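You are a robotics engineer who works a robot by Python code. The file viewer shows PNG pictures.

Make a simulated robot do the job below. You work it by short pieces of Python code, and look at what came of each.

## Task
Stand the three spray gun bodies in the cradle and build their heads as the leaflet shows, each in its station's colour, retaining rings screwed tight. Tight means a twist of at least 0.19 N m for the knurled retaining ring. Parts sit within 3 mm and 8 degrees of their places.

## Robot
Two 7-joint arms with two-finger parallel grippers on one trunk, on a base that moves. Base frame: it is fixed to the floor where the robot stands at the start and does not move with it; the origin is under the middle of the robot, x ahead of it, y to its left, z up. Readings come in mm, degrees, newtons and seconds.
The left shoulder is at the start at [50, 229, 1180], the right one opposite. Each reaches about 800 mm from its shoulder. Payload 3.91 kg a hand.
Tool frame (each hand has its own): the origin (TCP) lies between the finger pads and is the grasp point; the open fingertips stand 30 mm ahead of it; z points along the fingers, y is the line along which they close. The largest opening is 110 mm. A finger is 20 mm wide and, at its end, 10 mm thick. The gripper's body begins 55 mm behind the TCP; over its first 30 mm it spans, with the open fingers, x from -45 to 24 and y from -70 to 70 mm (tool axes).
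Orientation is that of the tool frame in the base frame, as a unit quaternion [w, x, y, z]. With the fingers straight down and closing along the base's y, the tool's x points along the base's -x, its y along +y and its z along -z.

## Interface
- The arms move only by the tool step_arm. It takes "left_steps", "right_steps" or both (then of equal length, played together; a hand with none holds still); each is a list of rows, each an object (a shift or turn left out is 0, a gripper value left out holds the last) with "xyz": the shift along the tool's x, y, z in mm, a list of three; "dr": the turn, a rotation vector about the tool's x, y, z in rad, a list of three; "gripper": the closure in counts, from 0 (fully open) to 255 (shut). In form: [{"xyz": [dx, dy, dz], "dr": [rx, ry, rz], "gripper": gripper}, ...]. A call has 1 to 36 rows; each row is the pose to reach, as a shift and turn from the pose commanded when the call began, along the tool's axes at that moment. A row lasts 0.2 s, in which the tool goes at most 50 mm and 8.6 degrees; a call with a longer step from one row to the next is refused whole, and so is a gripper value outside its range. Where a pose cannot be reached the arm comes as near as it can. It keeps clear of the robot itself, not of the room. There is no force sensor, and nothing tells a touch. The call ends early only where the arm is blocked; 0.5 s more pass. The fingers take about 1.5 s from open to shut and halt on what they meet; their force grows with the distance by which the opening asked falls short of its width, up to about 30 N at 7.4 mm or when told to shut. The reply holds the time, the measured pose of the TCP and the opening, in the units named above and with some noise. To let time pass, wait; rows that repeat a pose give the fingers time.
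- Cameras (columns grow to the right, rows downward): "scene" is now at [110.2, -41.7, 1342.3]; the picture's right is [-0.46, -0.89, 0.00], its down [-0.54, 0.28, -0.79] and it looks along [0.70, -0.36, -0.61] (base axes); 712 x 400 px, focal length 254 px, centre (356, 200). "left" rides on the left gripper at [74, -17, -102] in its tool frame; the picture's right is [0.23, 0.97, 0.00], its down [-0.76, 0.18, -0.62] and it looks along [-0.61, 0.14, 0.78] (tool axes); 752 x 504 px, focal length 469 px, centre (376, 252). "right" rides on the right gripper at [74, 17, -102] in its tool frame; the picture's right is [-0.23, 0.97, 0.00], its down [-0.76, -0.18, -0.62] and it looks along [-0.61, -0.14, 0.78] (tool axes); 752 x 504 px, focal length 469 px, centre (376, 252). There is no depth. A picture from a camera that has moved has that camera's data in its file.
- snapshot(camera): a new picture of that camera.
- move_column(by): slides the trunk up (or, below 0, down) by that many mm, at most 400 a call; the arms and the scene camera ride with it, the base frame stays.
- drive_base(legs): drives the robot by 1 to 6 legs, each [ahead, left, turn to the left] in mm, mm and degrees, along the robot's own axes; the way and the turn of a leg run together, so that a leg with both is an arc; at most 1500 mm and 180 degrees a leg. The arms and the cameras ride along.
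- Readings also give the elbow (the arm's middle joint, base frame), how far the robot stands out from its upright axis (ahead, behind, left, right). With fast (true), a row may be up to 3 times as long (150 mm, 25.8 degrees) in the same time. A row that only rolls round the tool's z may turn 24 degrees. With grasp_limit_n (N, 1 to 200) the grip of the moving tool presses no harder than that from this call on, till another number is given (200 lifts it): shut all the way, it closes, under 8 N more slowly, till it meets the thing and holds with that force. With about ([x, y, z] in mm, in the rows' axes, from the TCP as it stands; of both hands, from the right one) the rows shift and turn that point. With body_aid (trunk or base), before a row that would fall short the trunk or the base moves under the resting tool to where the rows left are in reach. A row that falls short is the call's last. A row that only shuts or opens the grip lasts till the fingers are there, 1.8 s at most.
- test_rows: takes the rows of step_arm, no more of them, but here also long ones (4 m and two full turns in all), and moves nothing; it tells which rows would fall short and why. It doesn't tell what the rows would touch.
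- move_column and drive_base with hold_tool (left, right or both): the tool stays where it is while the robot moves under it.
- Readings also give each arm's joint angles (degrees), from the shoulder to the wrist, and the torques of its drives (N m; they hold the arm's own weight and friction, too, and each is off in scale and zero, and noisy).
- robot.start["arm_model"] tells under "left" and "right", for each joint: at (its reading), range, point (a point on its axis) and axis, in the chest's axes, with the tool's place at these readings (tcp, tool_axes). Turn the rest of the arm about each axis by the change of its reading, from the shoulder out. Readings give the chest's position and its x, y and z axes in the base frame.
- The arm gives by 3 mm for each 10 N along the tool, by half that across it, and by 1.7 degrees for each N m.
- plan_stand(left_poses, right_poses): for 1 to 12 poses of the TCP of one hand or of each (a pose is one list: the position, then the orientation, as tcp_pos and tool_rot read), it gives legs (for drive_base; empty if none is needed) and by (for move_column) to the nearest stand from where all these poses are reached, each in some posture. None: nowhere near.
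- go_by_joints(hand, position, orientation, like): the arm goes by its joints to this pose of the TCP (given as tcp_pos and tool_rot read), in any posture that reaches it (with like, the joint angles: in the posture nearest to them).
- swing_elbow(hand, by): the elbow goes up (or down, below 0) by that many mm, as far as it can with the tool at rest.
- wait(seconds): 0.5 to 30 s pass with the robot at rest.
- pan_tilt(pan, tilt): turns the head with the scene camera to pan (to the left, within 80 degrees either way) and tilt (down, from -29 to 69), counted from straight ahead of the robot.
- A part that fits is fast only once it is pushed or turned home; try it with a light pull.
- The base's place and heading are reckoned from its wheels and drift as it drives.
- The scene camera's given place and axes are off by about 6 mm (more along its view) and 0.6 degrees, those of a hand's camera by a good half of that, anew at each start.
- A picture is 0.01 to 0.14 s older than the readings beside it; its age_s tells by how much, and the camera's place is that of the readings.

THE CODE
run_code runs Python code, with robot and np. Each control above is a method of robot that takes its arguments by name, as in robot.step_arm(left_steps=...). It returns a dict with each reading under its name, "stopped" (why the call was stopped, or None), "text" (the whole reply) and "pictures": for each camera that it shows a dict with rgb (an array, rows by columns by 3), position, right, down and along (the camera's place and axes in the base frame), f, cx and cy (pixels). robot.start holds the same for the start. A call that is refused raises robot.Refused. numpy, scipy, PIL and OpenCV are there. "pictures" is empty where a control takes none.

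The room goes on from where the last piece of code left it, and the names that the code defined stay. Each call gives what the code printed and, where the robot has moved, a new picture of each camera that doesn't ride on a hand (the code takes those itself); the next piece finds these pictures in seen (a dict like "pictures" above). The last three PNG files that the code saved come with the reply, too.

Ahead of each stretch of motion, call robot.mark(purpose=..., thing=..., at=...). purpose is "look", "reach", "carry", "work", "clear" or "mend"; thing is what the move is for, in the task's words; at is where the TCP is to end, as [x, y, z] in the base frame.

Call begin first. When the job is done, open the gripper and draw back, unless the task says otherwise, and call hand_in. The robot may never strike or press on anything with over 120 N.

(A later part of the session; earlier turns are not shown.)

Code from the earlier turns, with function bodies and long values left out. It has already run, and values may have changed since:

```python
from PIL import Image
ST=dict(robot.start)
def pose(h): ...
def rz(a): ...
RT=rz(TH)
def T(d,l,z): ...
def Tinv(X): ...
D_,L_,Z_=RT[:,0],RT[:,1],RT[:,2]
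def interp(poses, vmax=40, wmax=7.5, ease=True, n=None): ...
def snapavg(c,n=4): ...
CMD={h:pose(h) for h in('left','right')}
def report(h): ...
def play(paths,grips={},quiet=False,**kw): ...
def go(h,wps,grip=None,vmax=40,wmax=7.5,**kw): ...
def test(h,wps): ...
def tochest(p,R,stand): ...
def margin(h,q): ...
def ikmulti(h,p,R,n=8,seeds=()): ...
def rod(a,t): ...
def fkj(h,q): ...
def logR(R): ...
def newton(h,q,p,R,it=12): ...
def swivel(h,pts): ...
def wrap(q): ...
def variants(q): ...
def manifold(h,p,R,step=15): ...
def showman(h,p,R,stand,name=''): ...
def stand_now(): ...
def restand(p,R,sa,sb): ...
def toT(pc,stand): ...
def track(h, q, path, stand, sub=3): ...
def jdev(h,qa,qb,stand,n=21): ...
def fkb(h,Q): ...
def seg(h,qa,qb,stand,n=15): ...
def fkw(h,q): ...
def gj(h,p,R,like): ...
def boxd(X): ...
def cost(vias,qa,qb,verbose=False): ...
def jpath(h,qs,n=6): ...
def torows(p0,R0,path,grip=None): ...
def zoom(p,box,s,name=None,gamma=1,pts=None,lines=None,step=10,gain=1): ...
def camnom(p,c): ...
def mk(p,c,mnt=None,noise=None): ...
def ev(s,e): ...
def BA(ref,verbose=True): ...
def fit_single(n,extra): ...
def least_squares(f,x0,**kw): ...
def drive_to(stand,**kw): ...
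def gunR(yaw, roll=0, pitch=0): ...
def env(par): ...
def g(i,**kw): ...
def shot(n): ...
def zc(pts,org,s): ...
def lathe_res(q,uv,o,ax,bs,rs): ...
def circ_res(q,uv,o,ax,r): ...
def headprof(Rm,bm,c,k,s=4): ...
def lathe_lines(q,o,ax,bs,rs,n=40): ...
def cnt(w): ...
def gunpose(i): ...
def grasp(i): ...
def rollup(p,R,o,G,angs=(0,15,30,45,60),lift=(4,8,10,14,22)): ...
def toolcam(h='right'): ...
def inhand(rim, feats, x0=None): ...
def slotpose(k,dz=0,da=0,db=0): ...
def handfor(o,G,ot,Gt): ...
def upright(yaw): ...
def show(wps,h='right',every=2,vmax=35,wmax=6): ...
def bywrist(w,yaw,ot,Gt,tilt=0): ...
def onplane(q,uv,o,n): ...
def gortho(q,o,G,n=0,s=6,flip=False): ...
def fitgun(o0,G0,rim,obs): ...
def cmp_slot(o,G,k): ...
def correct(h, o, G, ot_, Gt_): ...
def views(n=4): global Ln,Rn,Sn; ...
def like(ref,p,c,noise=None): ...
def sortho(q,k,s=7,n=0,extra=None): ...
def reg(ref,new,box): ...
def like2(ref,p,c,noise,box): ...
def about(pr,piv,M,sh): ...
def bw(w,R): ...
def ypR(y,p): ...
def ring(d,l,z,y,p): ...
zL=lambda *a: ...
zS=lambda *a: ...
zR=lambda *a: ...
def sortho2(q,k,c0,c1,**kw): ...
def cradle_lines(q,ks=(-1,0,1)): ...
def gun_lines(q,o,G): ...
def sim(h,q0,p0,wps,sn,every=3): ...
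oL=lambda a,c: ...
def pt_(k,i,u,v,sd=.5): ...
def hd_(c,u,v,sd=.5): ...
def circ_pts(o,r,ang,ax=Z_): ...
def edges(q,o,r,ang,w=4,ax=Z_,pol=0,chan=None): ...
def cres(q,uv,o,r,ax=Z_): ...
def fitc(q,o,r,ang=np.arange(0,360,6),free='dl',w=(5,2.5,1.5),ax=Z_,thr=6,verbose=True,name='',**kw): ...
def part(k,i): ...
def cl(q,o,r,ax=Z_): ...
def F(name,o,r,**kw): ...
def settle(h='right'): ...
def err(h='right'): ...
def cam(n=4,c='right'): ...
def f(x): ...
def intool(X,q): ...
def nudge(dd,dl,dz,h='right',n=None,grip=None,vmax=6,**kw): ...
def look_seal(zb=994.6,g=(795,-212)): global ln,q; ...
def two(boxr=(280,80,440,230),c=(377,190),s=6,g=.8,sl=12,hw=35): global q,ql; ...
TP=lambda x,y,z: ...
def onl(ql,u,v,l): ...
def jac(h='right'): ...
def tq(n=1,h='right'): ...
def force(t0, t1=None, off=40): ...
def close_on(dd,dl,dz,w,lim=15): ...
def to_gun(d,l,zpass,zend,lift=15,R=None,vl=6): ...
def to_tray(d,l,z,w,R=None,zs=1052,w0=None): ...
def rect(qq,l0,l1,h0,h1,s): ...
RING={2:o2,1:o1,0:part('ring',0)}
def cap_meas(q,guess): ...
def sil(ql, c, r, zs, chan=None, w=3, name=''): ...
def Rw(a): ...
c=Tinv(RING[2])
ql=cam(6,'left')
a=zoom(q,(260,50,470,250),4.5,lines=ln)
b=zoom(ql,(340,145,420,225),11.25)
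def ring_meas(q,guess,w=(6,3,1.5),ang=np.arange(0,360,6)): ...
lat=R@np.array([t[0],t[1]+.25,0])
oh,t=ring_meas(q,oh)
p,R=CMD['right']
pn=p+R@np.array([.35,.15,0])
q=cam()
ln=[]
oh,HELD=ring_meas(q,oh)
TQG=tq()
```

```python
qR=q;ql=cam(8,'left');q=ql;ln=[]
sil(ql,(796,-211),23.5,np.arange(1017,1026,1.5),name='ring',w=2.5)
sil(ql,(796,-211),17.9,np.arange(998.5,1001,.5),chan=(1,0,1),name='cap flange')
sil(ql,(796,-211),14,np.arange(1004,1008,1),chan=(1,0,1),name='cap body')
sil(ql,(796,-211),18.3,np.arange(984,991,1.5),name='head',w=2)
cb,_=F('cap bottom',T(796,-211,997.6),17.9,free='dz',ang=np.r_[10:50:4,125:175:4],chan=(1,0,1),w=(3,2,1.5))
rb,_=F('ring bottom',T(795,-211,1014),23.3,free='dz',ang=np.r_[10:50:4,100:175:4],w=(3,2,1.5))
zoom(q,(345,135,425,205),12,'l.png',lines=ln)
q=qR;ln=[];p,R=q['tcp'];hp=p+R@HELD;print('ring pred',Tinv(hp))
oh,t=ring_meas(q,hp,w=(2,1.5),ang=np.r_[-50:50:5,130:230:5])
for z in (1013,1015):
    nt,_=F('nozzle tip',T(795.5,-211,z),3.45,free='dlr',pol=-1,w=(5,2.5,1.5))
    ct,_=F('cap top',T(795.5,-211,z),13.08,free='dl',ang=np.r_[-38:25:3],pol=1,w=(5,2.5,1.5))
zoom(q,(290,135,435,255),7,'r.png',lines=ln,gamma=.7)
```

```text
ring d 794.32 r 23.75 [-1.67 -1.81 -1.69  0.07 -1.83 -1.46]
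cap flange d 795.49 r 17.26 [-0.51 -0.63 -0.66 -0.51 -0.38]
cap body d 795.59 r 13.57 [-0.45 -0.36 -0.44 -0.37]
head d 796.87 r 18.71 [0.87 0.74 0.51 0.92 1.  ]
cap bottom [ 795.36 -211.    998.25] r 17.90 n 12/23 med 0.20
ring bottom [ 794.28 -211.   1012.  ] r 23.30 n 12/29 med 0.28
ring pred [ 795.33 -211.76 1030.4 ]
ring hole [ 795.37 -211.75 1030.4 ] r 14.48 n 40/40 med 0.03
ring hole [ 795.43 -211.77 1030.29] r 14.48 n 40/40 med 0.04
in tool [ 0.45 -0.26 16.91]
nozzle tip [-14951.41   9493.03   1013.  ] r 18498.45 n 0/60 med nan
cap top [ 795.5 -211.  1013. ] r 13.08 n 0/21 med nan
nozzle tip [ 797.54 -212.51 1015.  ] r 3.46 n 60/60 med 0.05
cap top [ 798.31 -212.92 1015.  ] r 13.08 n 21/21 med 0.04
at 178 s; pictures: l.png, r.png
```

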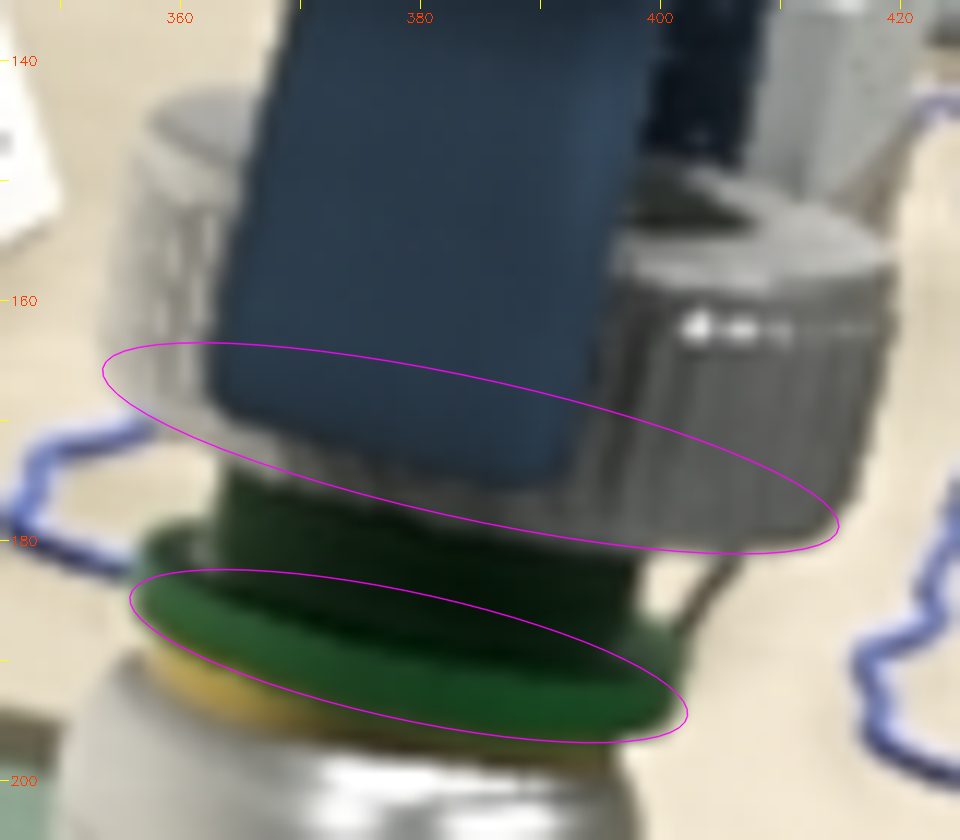

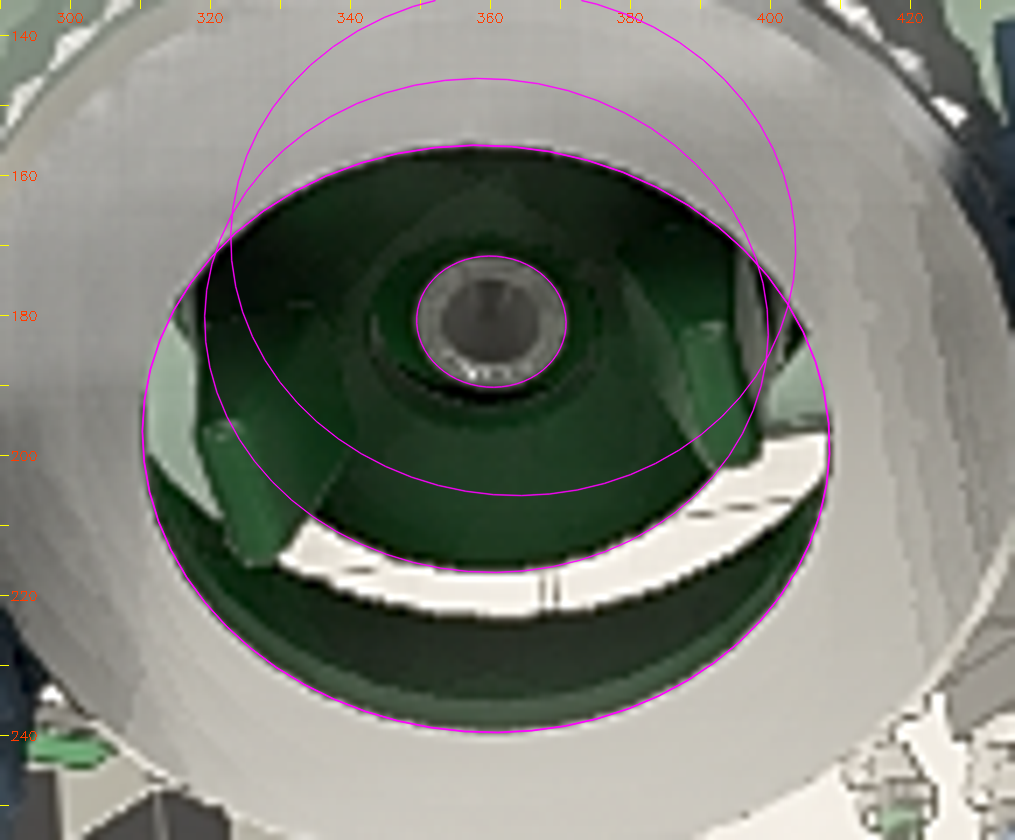

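```python
p,R=CMD['right'];Z0=Tinv(p)[2]
path=interp([(p,R),(p+T(1.7,-.4,-6),R),(p+T(1.7,-.4,-16),R)],4,ease=False)
play({'right':path},quiet=True);report('right');f=force(TQG,off=25);print(f)
k=0
while f[2]<2.5 and k<4:
    nudge(0,0,-2.5,n=1);f=force(TQG,off=25);print(Tinv(CMD['right'][0])[2],Tinv(pose('right')[0]),f);k+=1
two(boxr=(260,80,470,280),c=(377,180),hw=50,s=4.5)
```

```text
right t=179.3 T [ 797.18 -211.48 1030.7 ] meas-cmd [ 0.18 -1.48 -0.3 ] [-0.36  0.06  0.11] w 46.4 q [103.0, 25.4, -99.9, 90.5, -78.4, 86.0, -121.9] tq [14.1, 0.86, 5.76, -1.46, 0.06, 0.08, 0.21] elb [ 623.76 -455.44 1238.6 ] chest 1176.0
[ 0.6 -0.1  0.3]
1028.5 [ 797.37 -211.42 1027.4 ] [0.4 0.5 0.9]
1026.0 [ 797.31 -211.55 1027.4 ] [-0.4  0.   4.5]
at 180 s; pictures: scene, two.png
```

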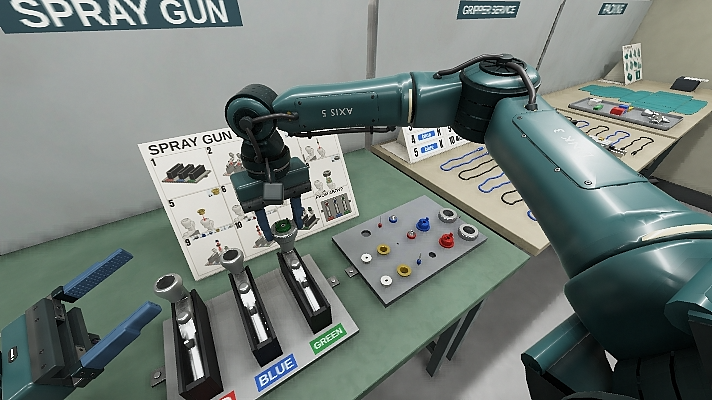

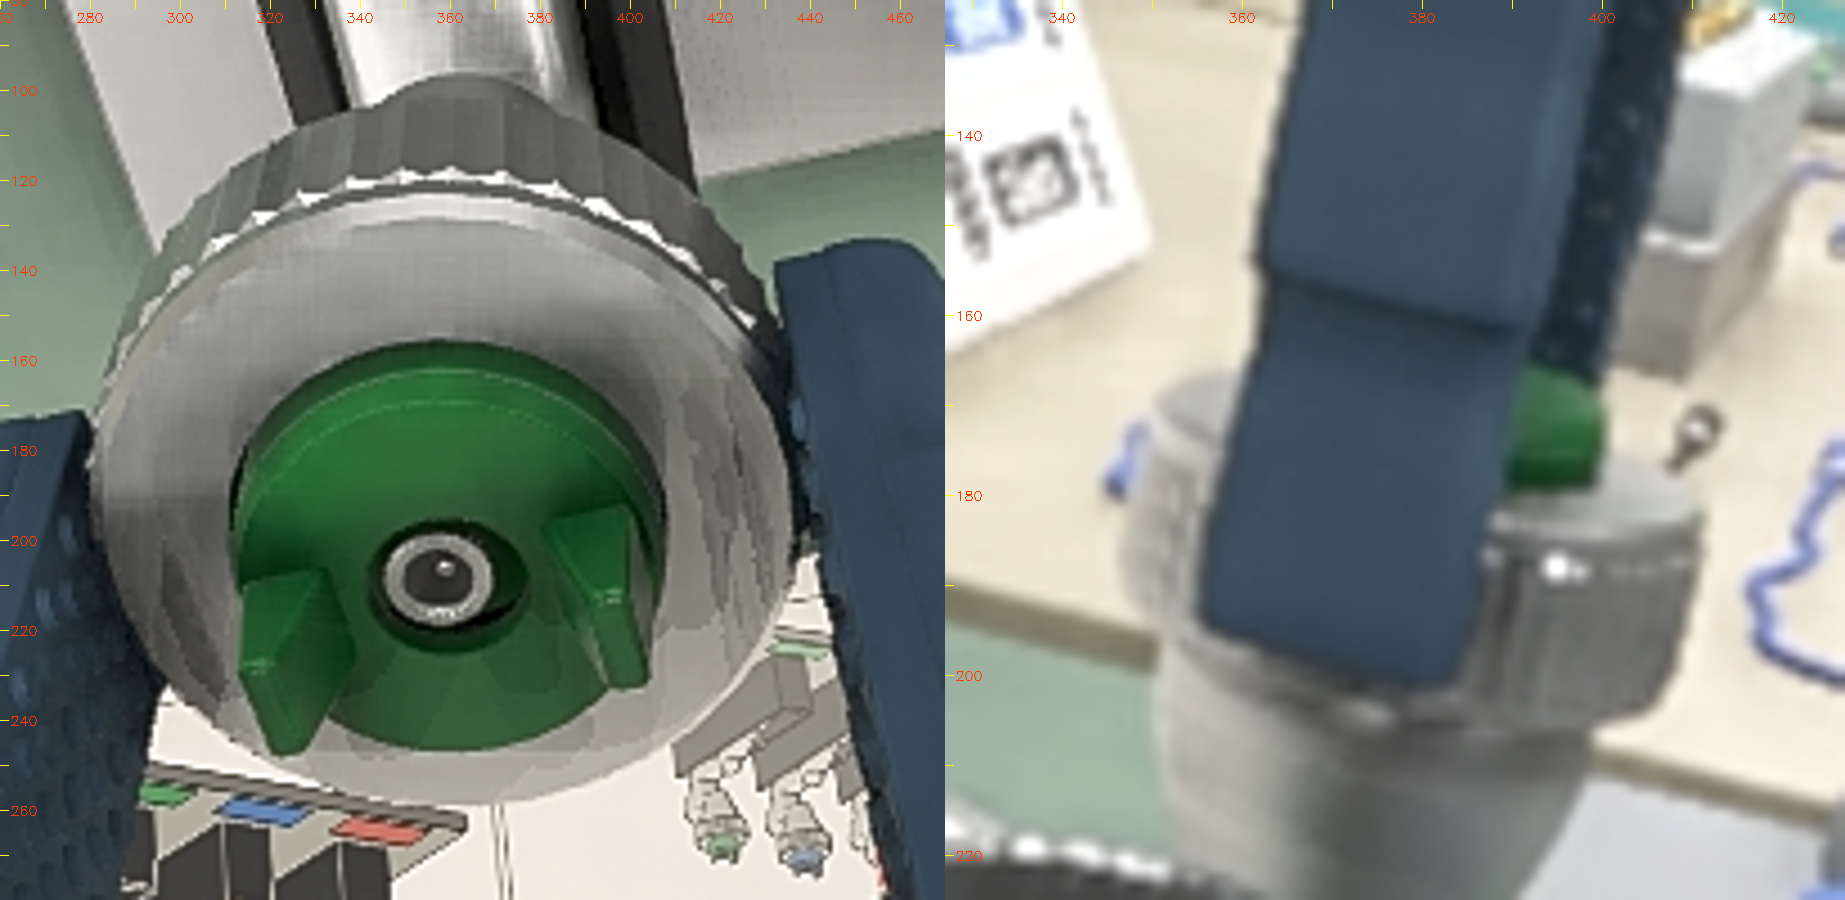

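```python
def roll(deg,step=15,dz=0,grip=None,lat=(0,0),**kw):
    p,R=CMD['right'];n=int(np.ceil(abs(deg)/step))
    fr=np.arange(1,n+1)/n
    path=[(p+T(lat[0],lat[1],dz)*f,R@rz(deg*f)) for f in fr]
    try:
        return play({'right':path},{'right':grip},quiet=True,**kw)
    except robot.Refused as e:
        print('refused',e)
        path=[];pp=p
        m=max(1,int(round(abs(deg)/90)));
        for j in range(m):
            a0=deg*j/m;a1=deg*(j+1)/m;s0=np.sign(deg)*8
            pp=p+T(lat[0],lat[1],dz)*(j+1)/m;path.append((pp,R@rz(a0+s0)))
            k=int(np.ceil(abs(a1-a0-s0)/step));path+=[(pp,R@rz(a0+s0+(a1-a0-s0)*(i+1)/k)) for i in range(k)]
        return play({'right':path},{'right':grip},quiet=True,**kw)
def yawof(R): 
    x=RT.T@R[:,0];return -np.degrees(np.arctan2(x[1],x[0]))
def state(tag=''):
    p,R=pose('right');pc,Rc=CMD['right']
    print(tag,'t=%.1f'%ST['time'],'cmd',np.round(Tinv(pc),1),'meas',np.round(Tinv(p),1),'yaw %.1f lag %.2f'%(yawof(Rc),np.degrees(logR(R.T@Rc))[2]),'q7',ST['right_joint angles'][6],'tq7',tq()[6],'F',force(TQG,off=25),'w',ST['right_width'])
def cap_in_tool(q,show=True):
    # nozzle tip ring, assumed on the ring's axis -> its tool z
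    p,R=q['tcp'];best=None
    c=p+R@np.array([HELD[0],HELD[1],0]);nt,_=F('tip',c-10.5*Z_,3.45,free='z',pol=-1,w=(8,4,2,1.5))
    nt2,_=F('tip',nt,3.45,free='dl',pol=-1,w=(3,2,1.5));print(intool(nt,q),intool(nt2,q))
robot.mark(purpose='work',thing='retaining ring of the green gun, screwed on',at=[float(x) for x in T(797,-210,1023)])
ln=[];cap_in_tool(q);state()
roll(120,15,-.6);state()
two(boxr=(260,80,470,280),c=(377,180),hw=50,s=4.5);cap_in_tool(q)
```

```text
tip [ 796.77 -211.8  1015.3 ] r 3.45 n 25/60 med 0.29
tip [ 796.62 -212.26 1015.3 ] r 3.45 n 60/60 med 0.03
[ 0.54 -0.23 12.1 ] [ 0.7  -0.69 12.11]
 t=180.2 cmd [ 797. -210. 1026.] meas [ 797.3 -211.5 1027.4] yaw -180.0 lag -0.00 q7 -121.9 tq7 0.22 F [-0.4  0.   4.5] w 46.5
 t=182.2 cmd [ 797.  -210.  1025.4] meas [ 795.8 -211.  1026.7] yaw -60.0 lag 0.33 q7 -3.3 tq7 0.26 F [-1.8 -0.1  4.6] w 46.5
tip [ 795.8  -210.43 1016.36] r 3.45 n 59/60 med 0.08
tip [ 795.75 -210.41 1016.36] r 3.45 n 59/60 med 0.08
[ 0.55 -0.29 10.34] [ 0.54 -0.35 10.34]
at 182 s; pictures: scene, two.png
```

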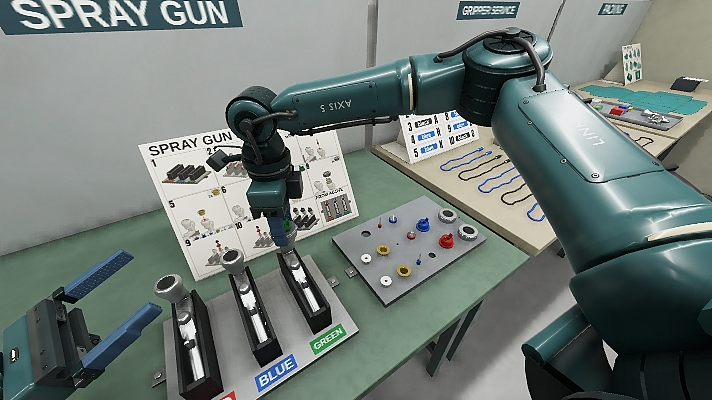

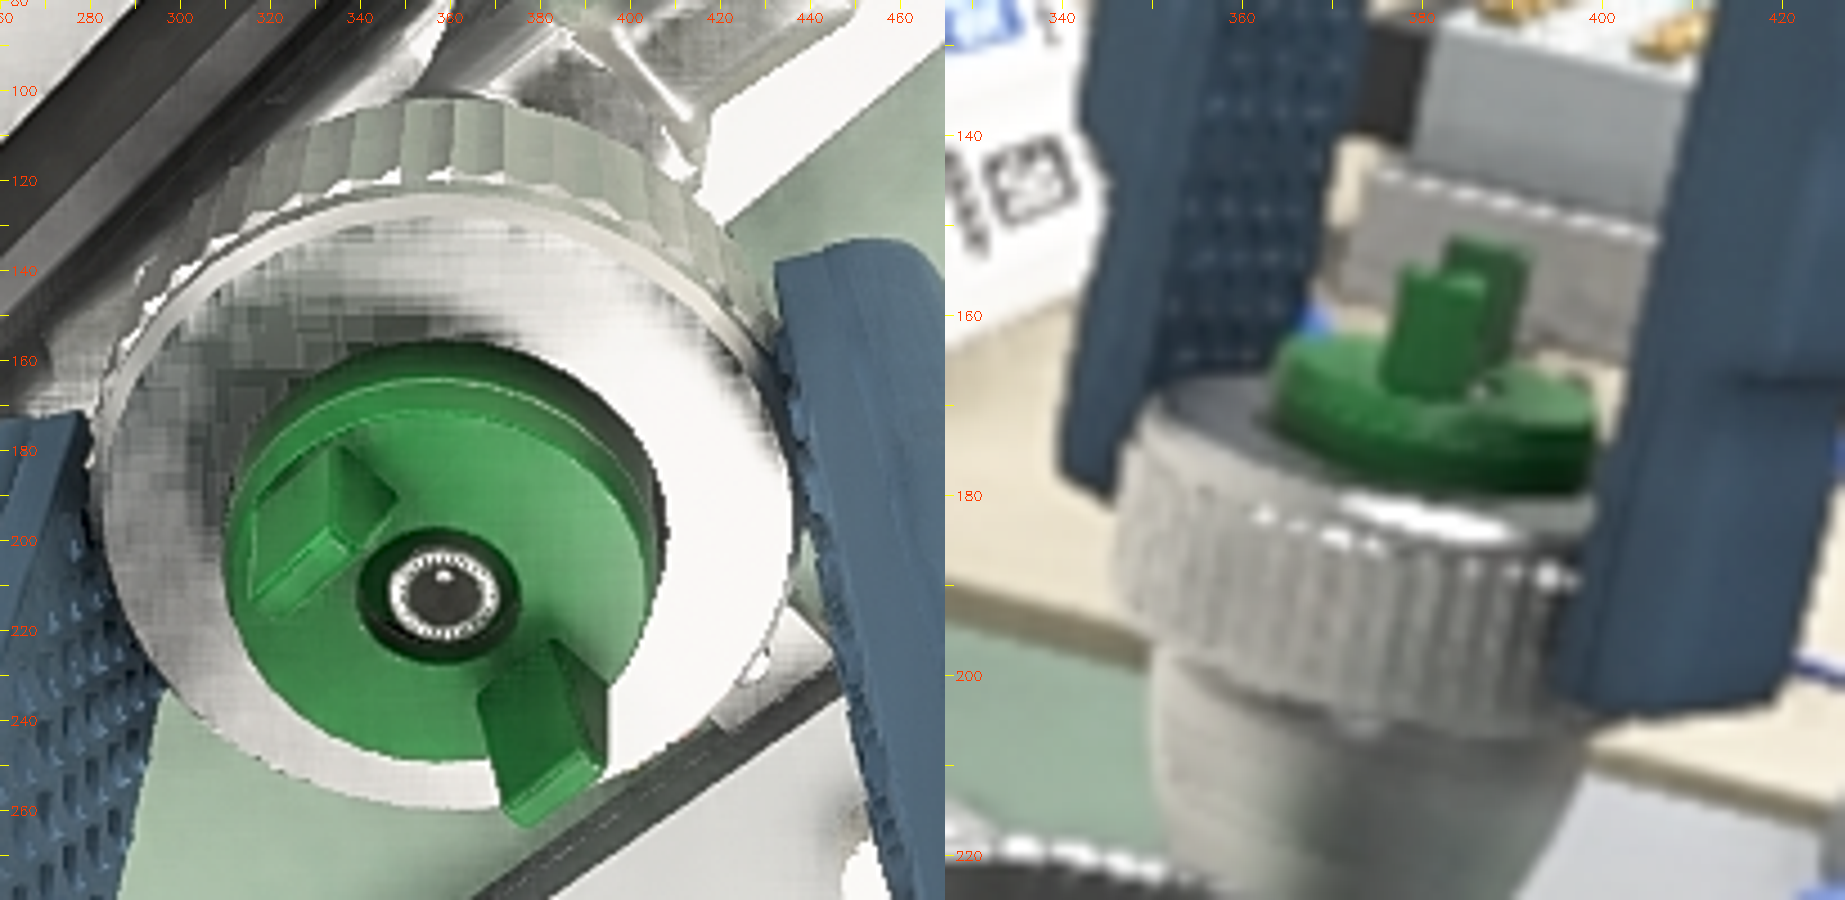

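```python
for k in range(2):
    roll(82,14,-.45,grasp_limit_n=14);state()
    if tq()[6]>.4: break
two(boxr=(260,80,470,280),c=(377,180),hw=50,s=4.5);cap_in_tool(q)
```

```text
t=183.8 cmd [ 797. -210. 1025.] meas [ 795.8 -211.1 1026.3] yaw 22.0 lag 0.14 q7 76.9 tq7 0.25 F [-2.2  0.3  5.3] w 46.6
 t=185.5 cmd [ 797.  -210.  1024.5] meas [ 795.8 -212.1 1026.4] yaw 104.0 lag 0.49 q7 154.2 tq7 0.26 F [-2.5  1.5  7.1] w 46.6
tip [ 795.92 -212.65 1015.12] r 3.45 n 32/60 med 0.24
tip [ 795.68 -212.43 1015.12] r 3.45 n 55/60 med 0.07
[ 0.58 -0.23 11.28] [ 0.42  0.05 11.28]
at 185 s; pictures: scene, two.png
```

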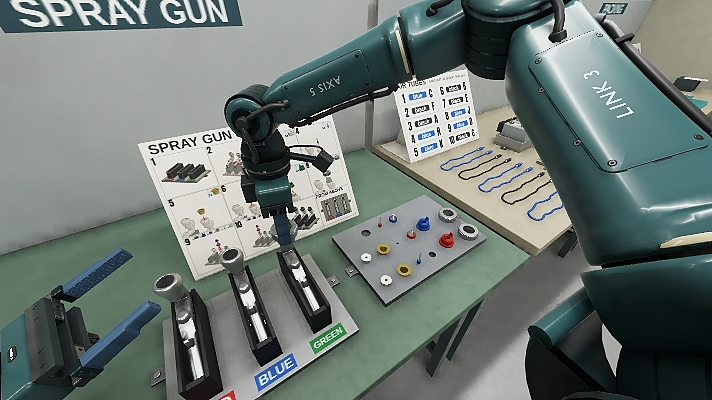

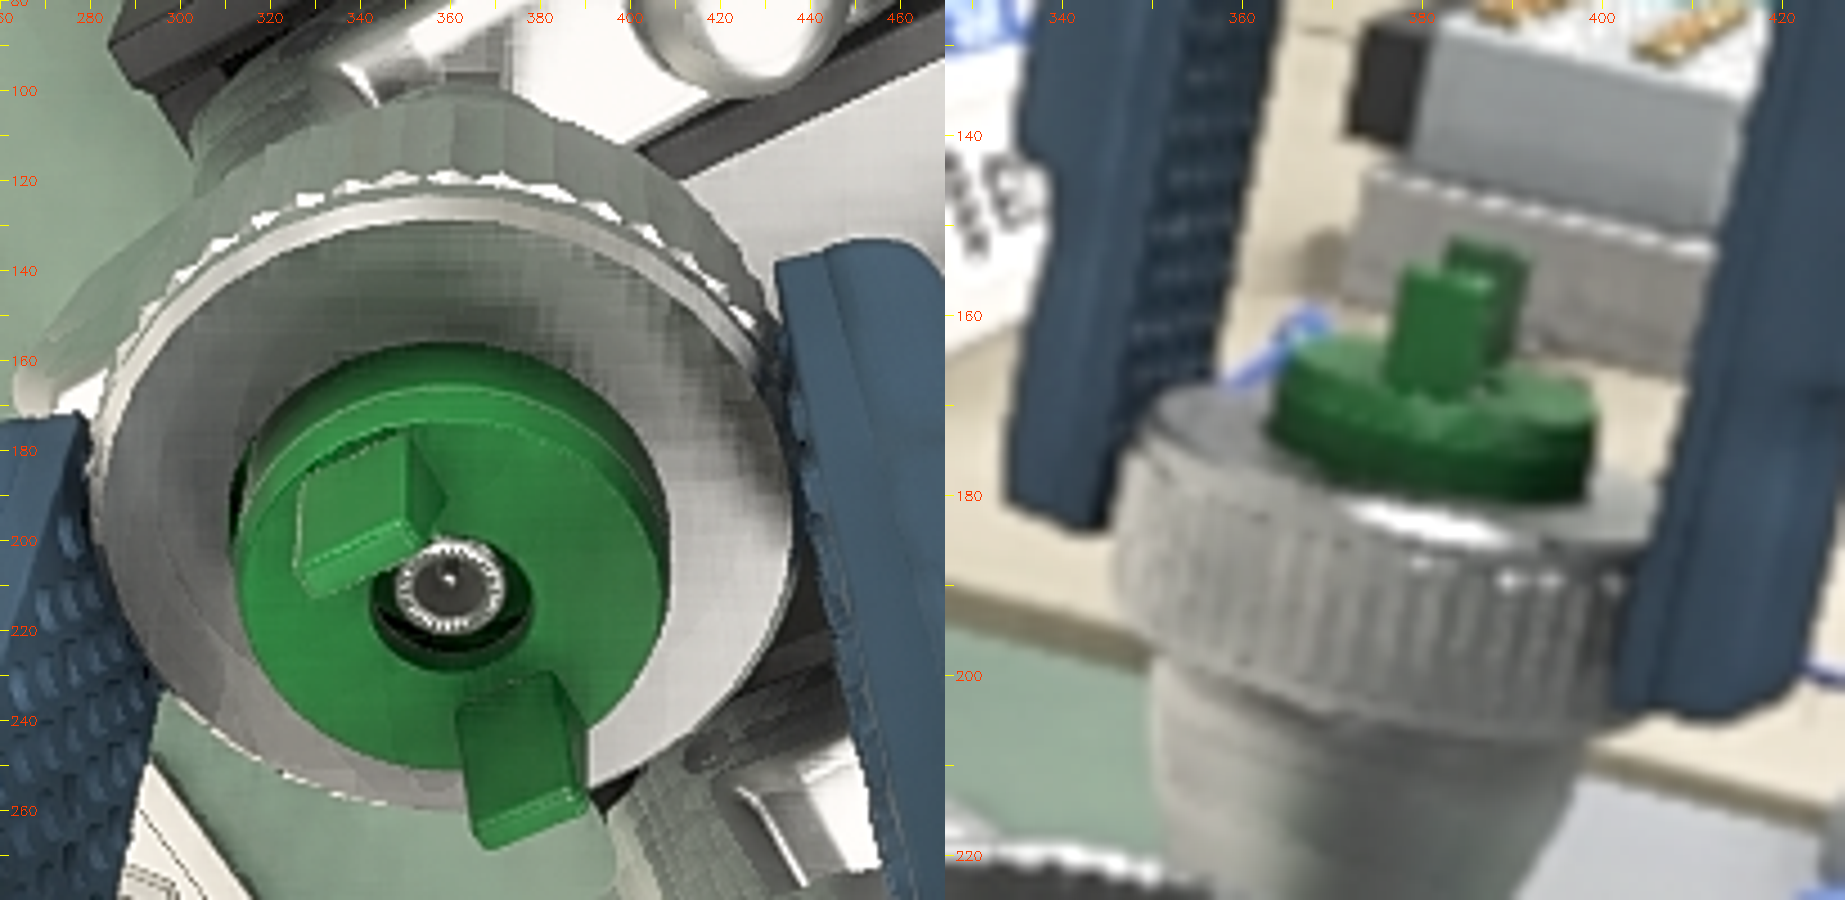

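```python
def ring_z_left(ql,c=(796.5,-211),z0=1008):
    global q,ln
    qq=q;q=ql
    rb,_=F('ring bottom',T(c[0],c[1],z0-16.3),23.6,free='z',ang=np.r_[60:130:3],w=(3,2,1.5))
    q=qq;return rb
def rewind(deg=-300,dz=2,lat=(0,0),w=57):
    p,R=CMD['right']
    play({'right':[(p,R)]},{'right':cnt(w)},quiet=True)
    return roll(deg,23,dz,lat=lat)
QL1=ql
rewind(-299,1.8,lat=(-.4,0));state()
two(boxr=(260,80,470,280),c=(377,180),hw=50,s=4.5)
ln=[];p,R=q['tcp'];oh,t=ring_meas(q,p+R@HELD,w=(5,3,1.5),ang=np.r_[-90:90:5]+180-yawof(R)*0 if False else np.r_[-85:85:5]-yawof(R))
```

```text
t=189.3 cmd [ 796.6 -210.  1026.3] meas [ 795.4 -209.7 1026.1] yaw 165.0 lag 0.10 q7 -136.2 tq7 0.24 F [-0.5 -0.5  1.2] w 57.4
ring hole [ 796.32 -210.59 1009.3 ] r 14.48 n 33/34 med 0.06
ring hole [ 795.37 -210.48 1011.2 ] r 14.48 n 34/34 med 0.03
in tool [ 0.3  -0.72 14.91]
at 189 s; pictures: scene, two.png
```

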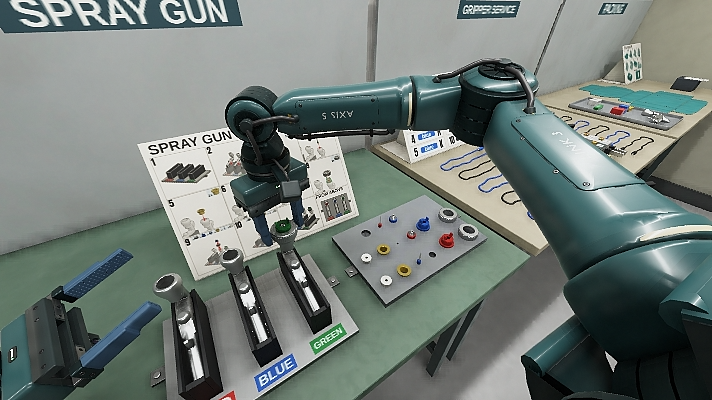

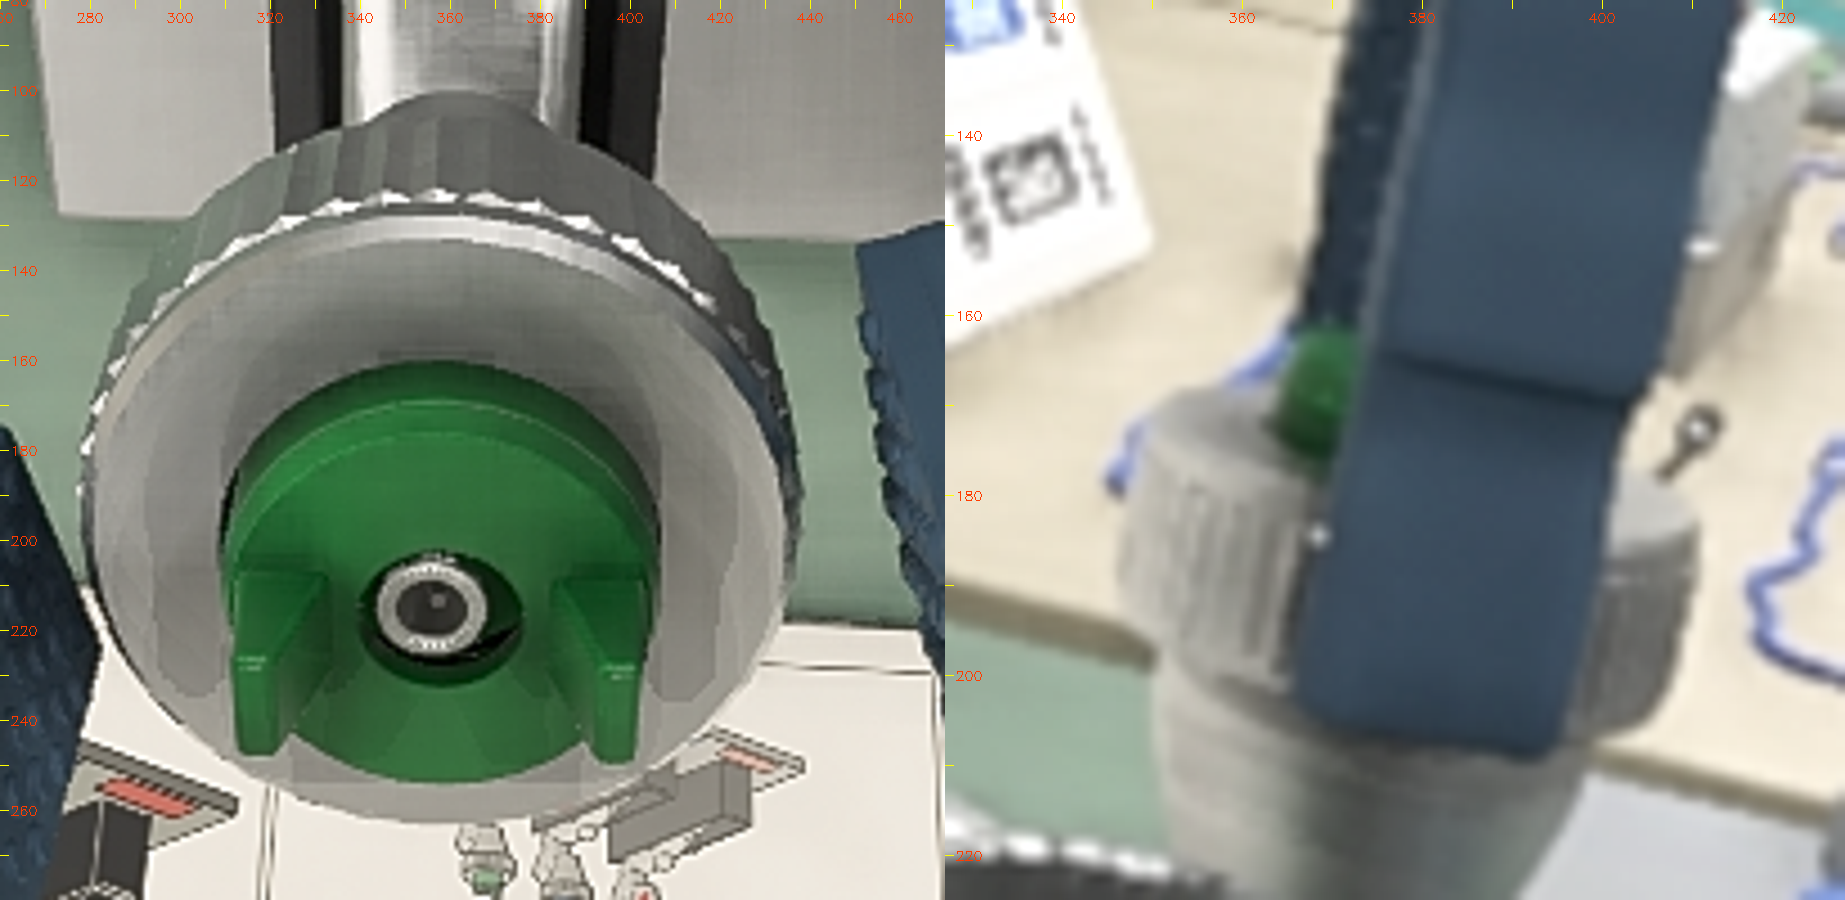

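```python
def regrip(t,lim=14,w=57,dz=0):
    p,R=CMD['right'];pn=p+R@np.array([t[0],t[1]+.25,0])+dz*Z_
    return play({'right':[(pn,R),(pn,R)]},{'right':[cnt(w),255]},grasp_limit_n=lim,quiet=True)
regrip(t);state('grip')
for k in range(3):
    roll(100,17,-.42);state()
    if tq()[6]>.4: break
two(boxr=(260,80,470,280),c=(377,180),hw=50,s=4.5)
```

```text
grip t=190.5 cmd [ 796.4 -210.5 1026.3] meas [ 794.7 -210.2 1025. ] yaw 165.0 lag -0.01 q7 -136.4 tq7 0.18 F [ 0.2 -0.6  0.4] w 46.7
 t=192.1 cmd [ 796.4 -210.5 1025.9] meas [ 795.  -210.4 1024.6] yaw -95.0 lag -0.22 q7 -37.3 tq7 0.24 F [-1.5 -0.1  0.8] w 46.7
 t=193.7 cmd [ 796.4 -210.5 1025.5] meas [ 796.5 -212.5 1024.9] yaw 5.0 lag 0.10 q7 60.4 tq7 0.21 F [ 1.8  3.4 -0.4] w 46.7
 t=195.3 cmd [ 796.4 -210.5 1025. ] meas [ 796.3 -212.7 1024.5] yaw 105.0 lag 0.05 q7 155.9 tq7 0.26 F [-0.1  1.9  0.8] w 46.7
at 195 s; pictures: scene, two.png
```

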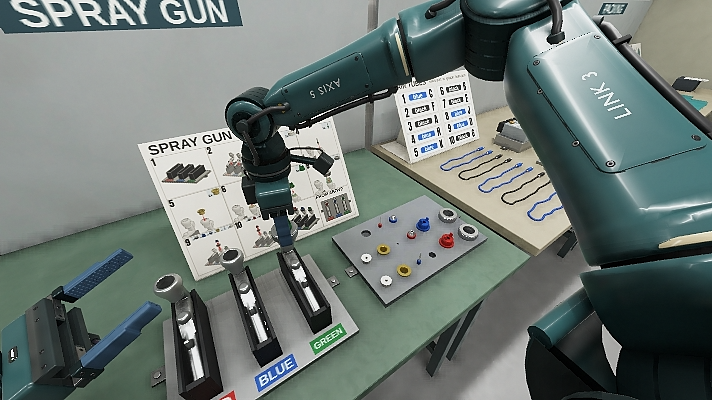

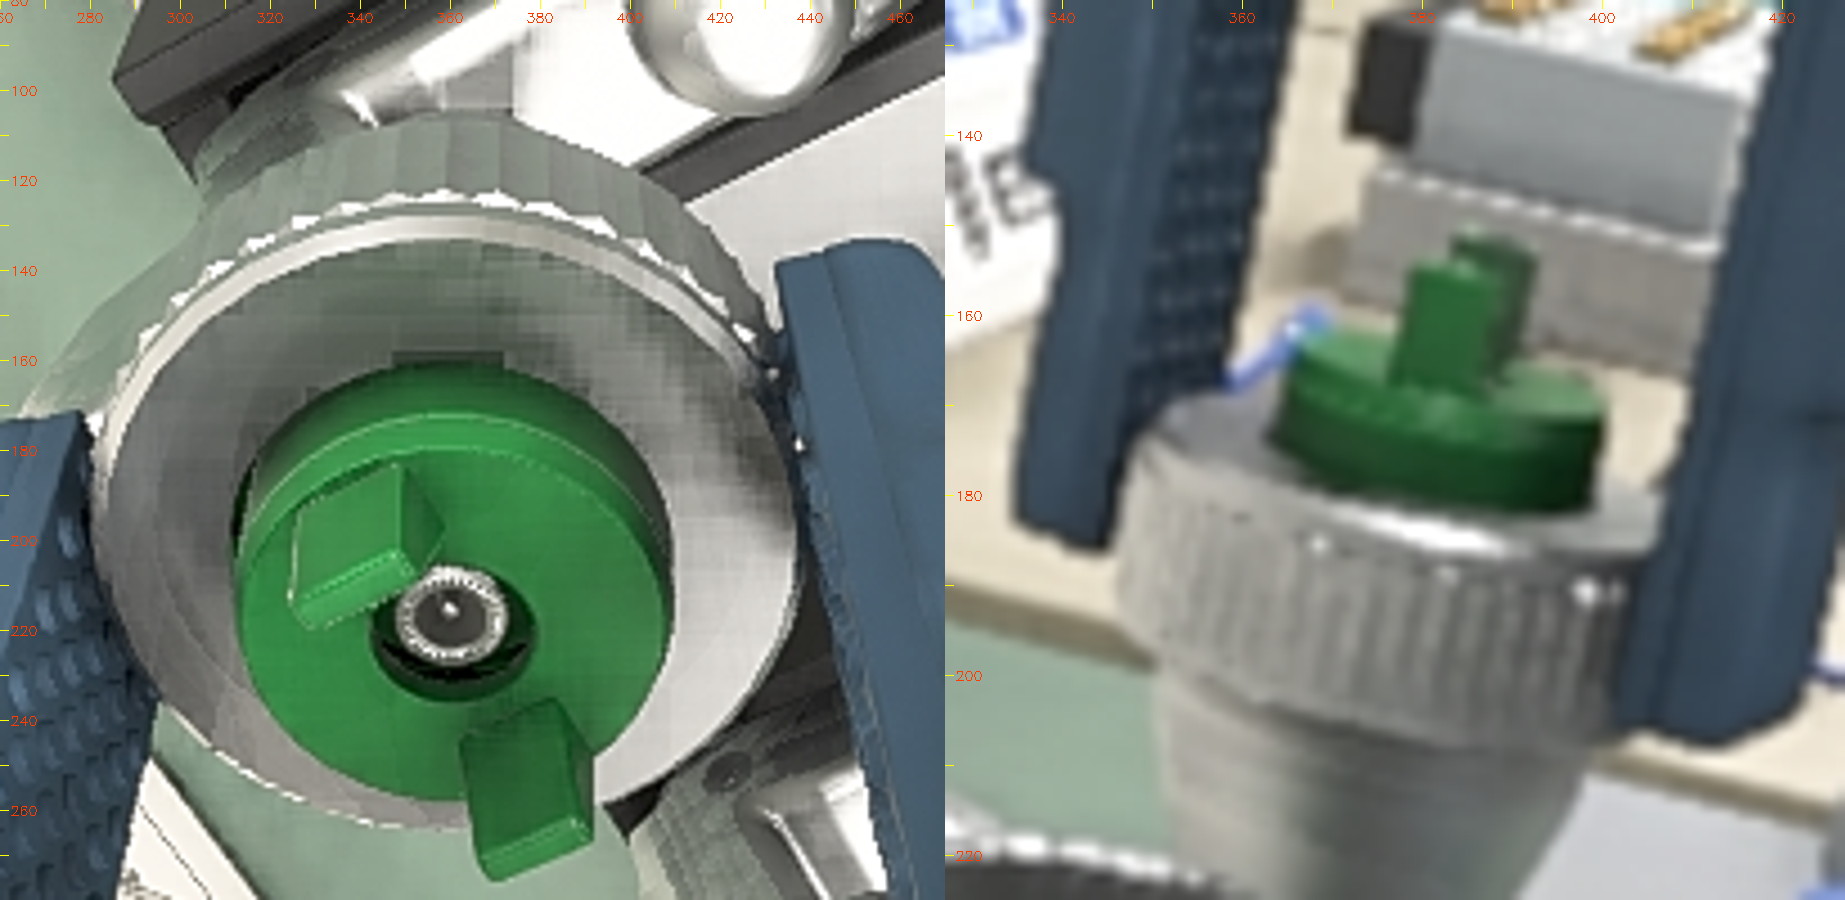

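```python
def ring_tool():
    global q,ln
    q=cam(3);ln=[];p,R=q['tcp'];oh,t=ring_meas(q,p+R@np.array([0,-.25,15.5]),w=(6,3,1.5),ang=np.r_[-85:85:5]-yawof(R));return t
rewind(-300,0,lat=(0,.3));t=ring_tool()
assert np.abs(t[:2]).max()<2
regrip(t);state('grip')
for k in range(3):
    roll(100,17,-.45);state()
    if tq()[6]>.38: break
two(boxr=(260,80,470,280),c=(377,180),hw=50,s=4.5)
```

```text
ring hole [ 796.21 -210.65 1009.8 ] r 14.48 n 33/34 med 0.03
ring hole [ 796.13 -210.65 1009.96] r 14.48 n 33/34 med 0.02
in tool [-0.61  1.04 15.34]
grip t=200.4 cmd [ 796.7 -208.8 1025. ] meas [ 796.3 -210.5 1025.2] yaw 165.0 lag 0.22 q7 -136.4 tq7 0.15 F [ 0.4 -0.3  0.6] w 46.6
 t=202.0 cmd [ 796.7 -208.8 1024.6] meas [ 796.2 -210.1 1024.1] yaw -95.0 lag 0.03 q7 -37.6 tq7 0.18 F [-2.5 -0.9  3.3] w 46.6
 t=203.7 cmd [ 796.7 -208.8 1024.1] meas [ 795.9 -210.1 1023.7] yaw 5.0 lag 0.10 q7 60.8 tq7 0.26 F [-2.8 -1.1  4.1] w 46.4
 t=205.6 cmd [ 796.7 -208.8 1023.7] meas [ 795.8 -209.9 1022.4] yaw 105.0 lag -0.31 q7 157.1 tq7 0.24 F [-1.6  1.6  4.5] w 46.6
at 206 s; pictures: scene, two.png
```

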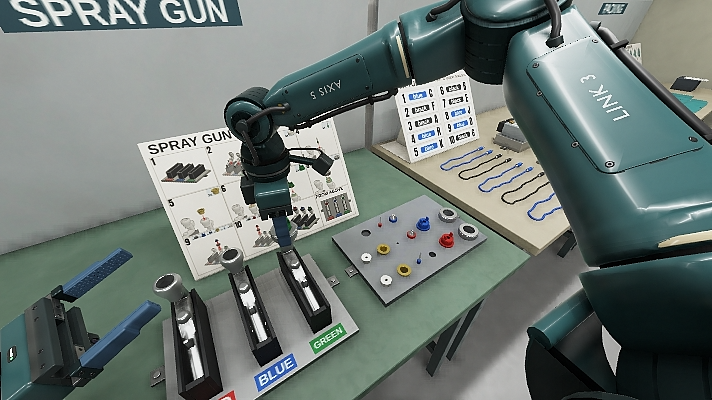

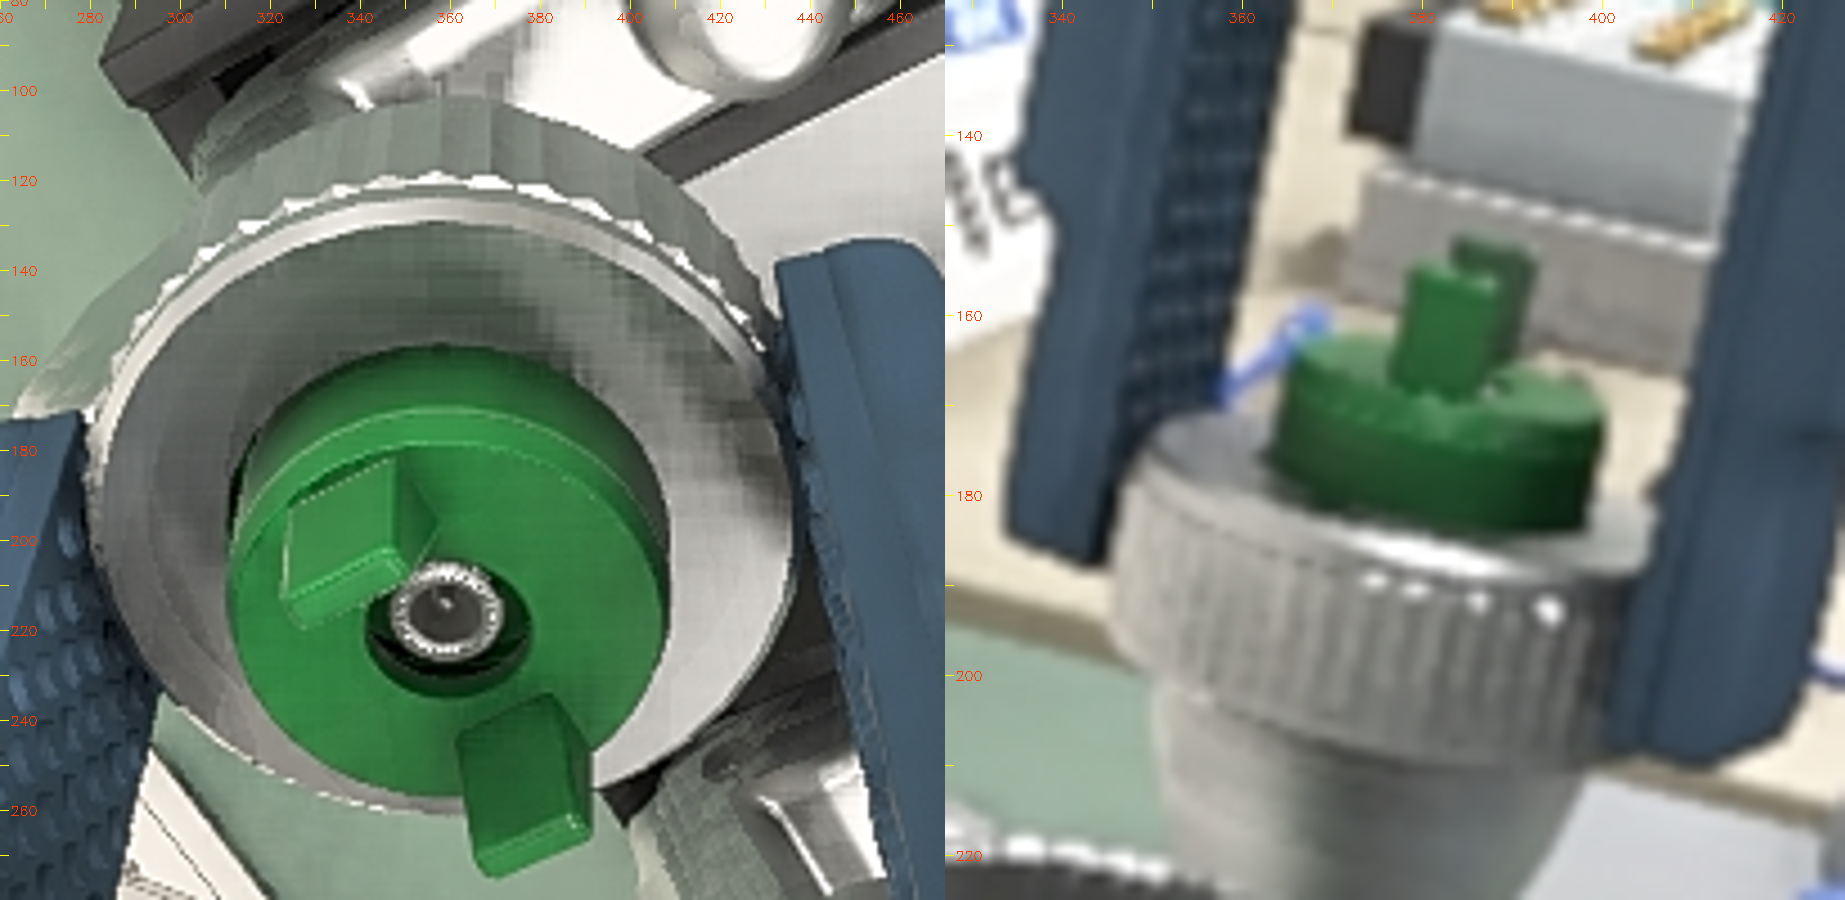

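```python
rewind(-300,0.8,lat=(-.4,-.4));t=ring_tool()
assert np.abs(t[:2]).max()<2
regrip(t*.6);state('grip')
for k in range(5):
    roll(60,15,-.25);state()
    if tq()[6]>.34: break
two(boxr=(260,80,470,280),c=(377,180),hw=50,s=4.5)
```

```text
ring hole [ 796.01 -210.52 1007.8 ] r 14.48 n 34/34 med 0.04
ring hole [ 796.16 -210.55 1007.51] r 14.48 n 33/34 med 0.04
in tool [ 0.42 -0.11 15.79]
grip t=210.5 cmd [ 796.  -209.1 1024.5] meas [ 796.1 -210.2 1023.1] yaw 165.0 lag -0.01 q7 -136.3 tq7 0.2 F [ 0.1 -0.4  0.5] w 46.6
 t=211.7 cmd [ 796.  -209.1 1024.2] meas [ 796.1 -211.2 1024.2] yaw -135.0 lag -0.01 q7 -76.6 tq7 0.26 F [ 0.3 -0.3  0.2] w 46.6
 t=212.9 cmd [ 796.  -209.1 1024. ] meas [ 795.3 -210.6 1022.8] yaw -75.0 lag -0.05 q7 -17.3 tq7 0.2 F [-1.6 -1.1  1. ] w 46.6
 t=214.1 cmd [ 796.  -209.1 1023.7] meas [ 794.6 -210.8 1022.1] yaw -15.0 lag 0.10 q7 41.7 tq7 0.33 F [-0.2  0.3  0.4] w 46.6
 t=215.6 cmd [ 796.  -209.1 1023.5] meas [ 794.7 -210.8 1021.9] yaw 45.0 lag 0.24 q7 99.8 tq7 0.31 F [-0.6 -0.1  1. ] w 45.2
 t=216.9 cmd [ 796.  -209.1 1023.2] meas [ 796.  -210.7 1021. ] yaw 105.0 lag 0.21 q7 157.0 tq7 0.25 F [-1.5  1.4  1. ] w 45.2
at 217 s; pictures: scene, two.png
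```

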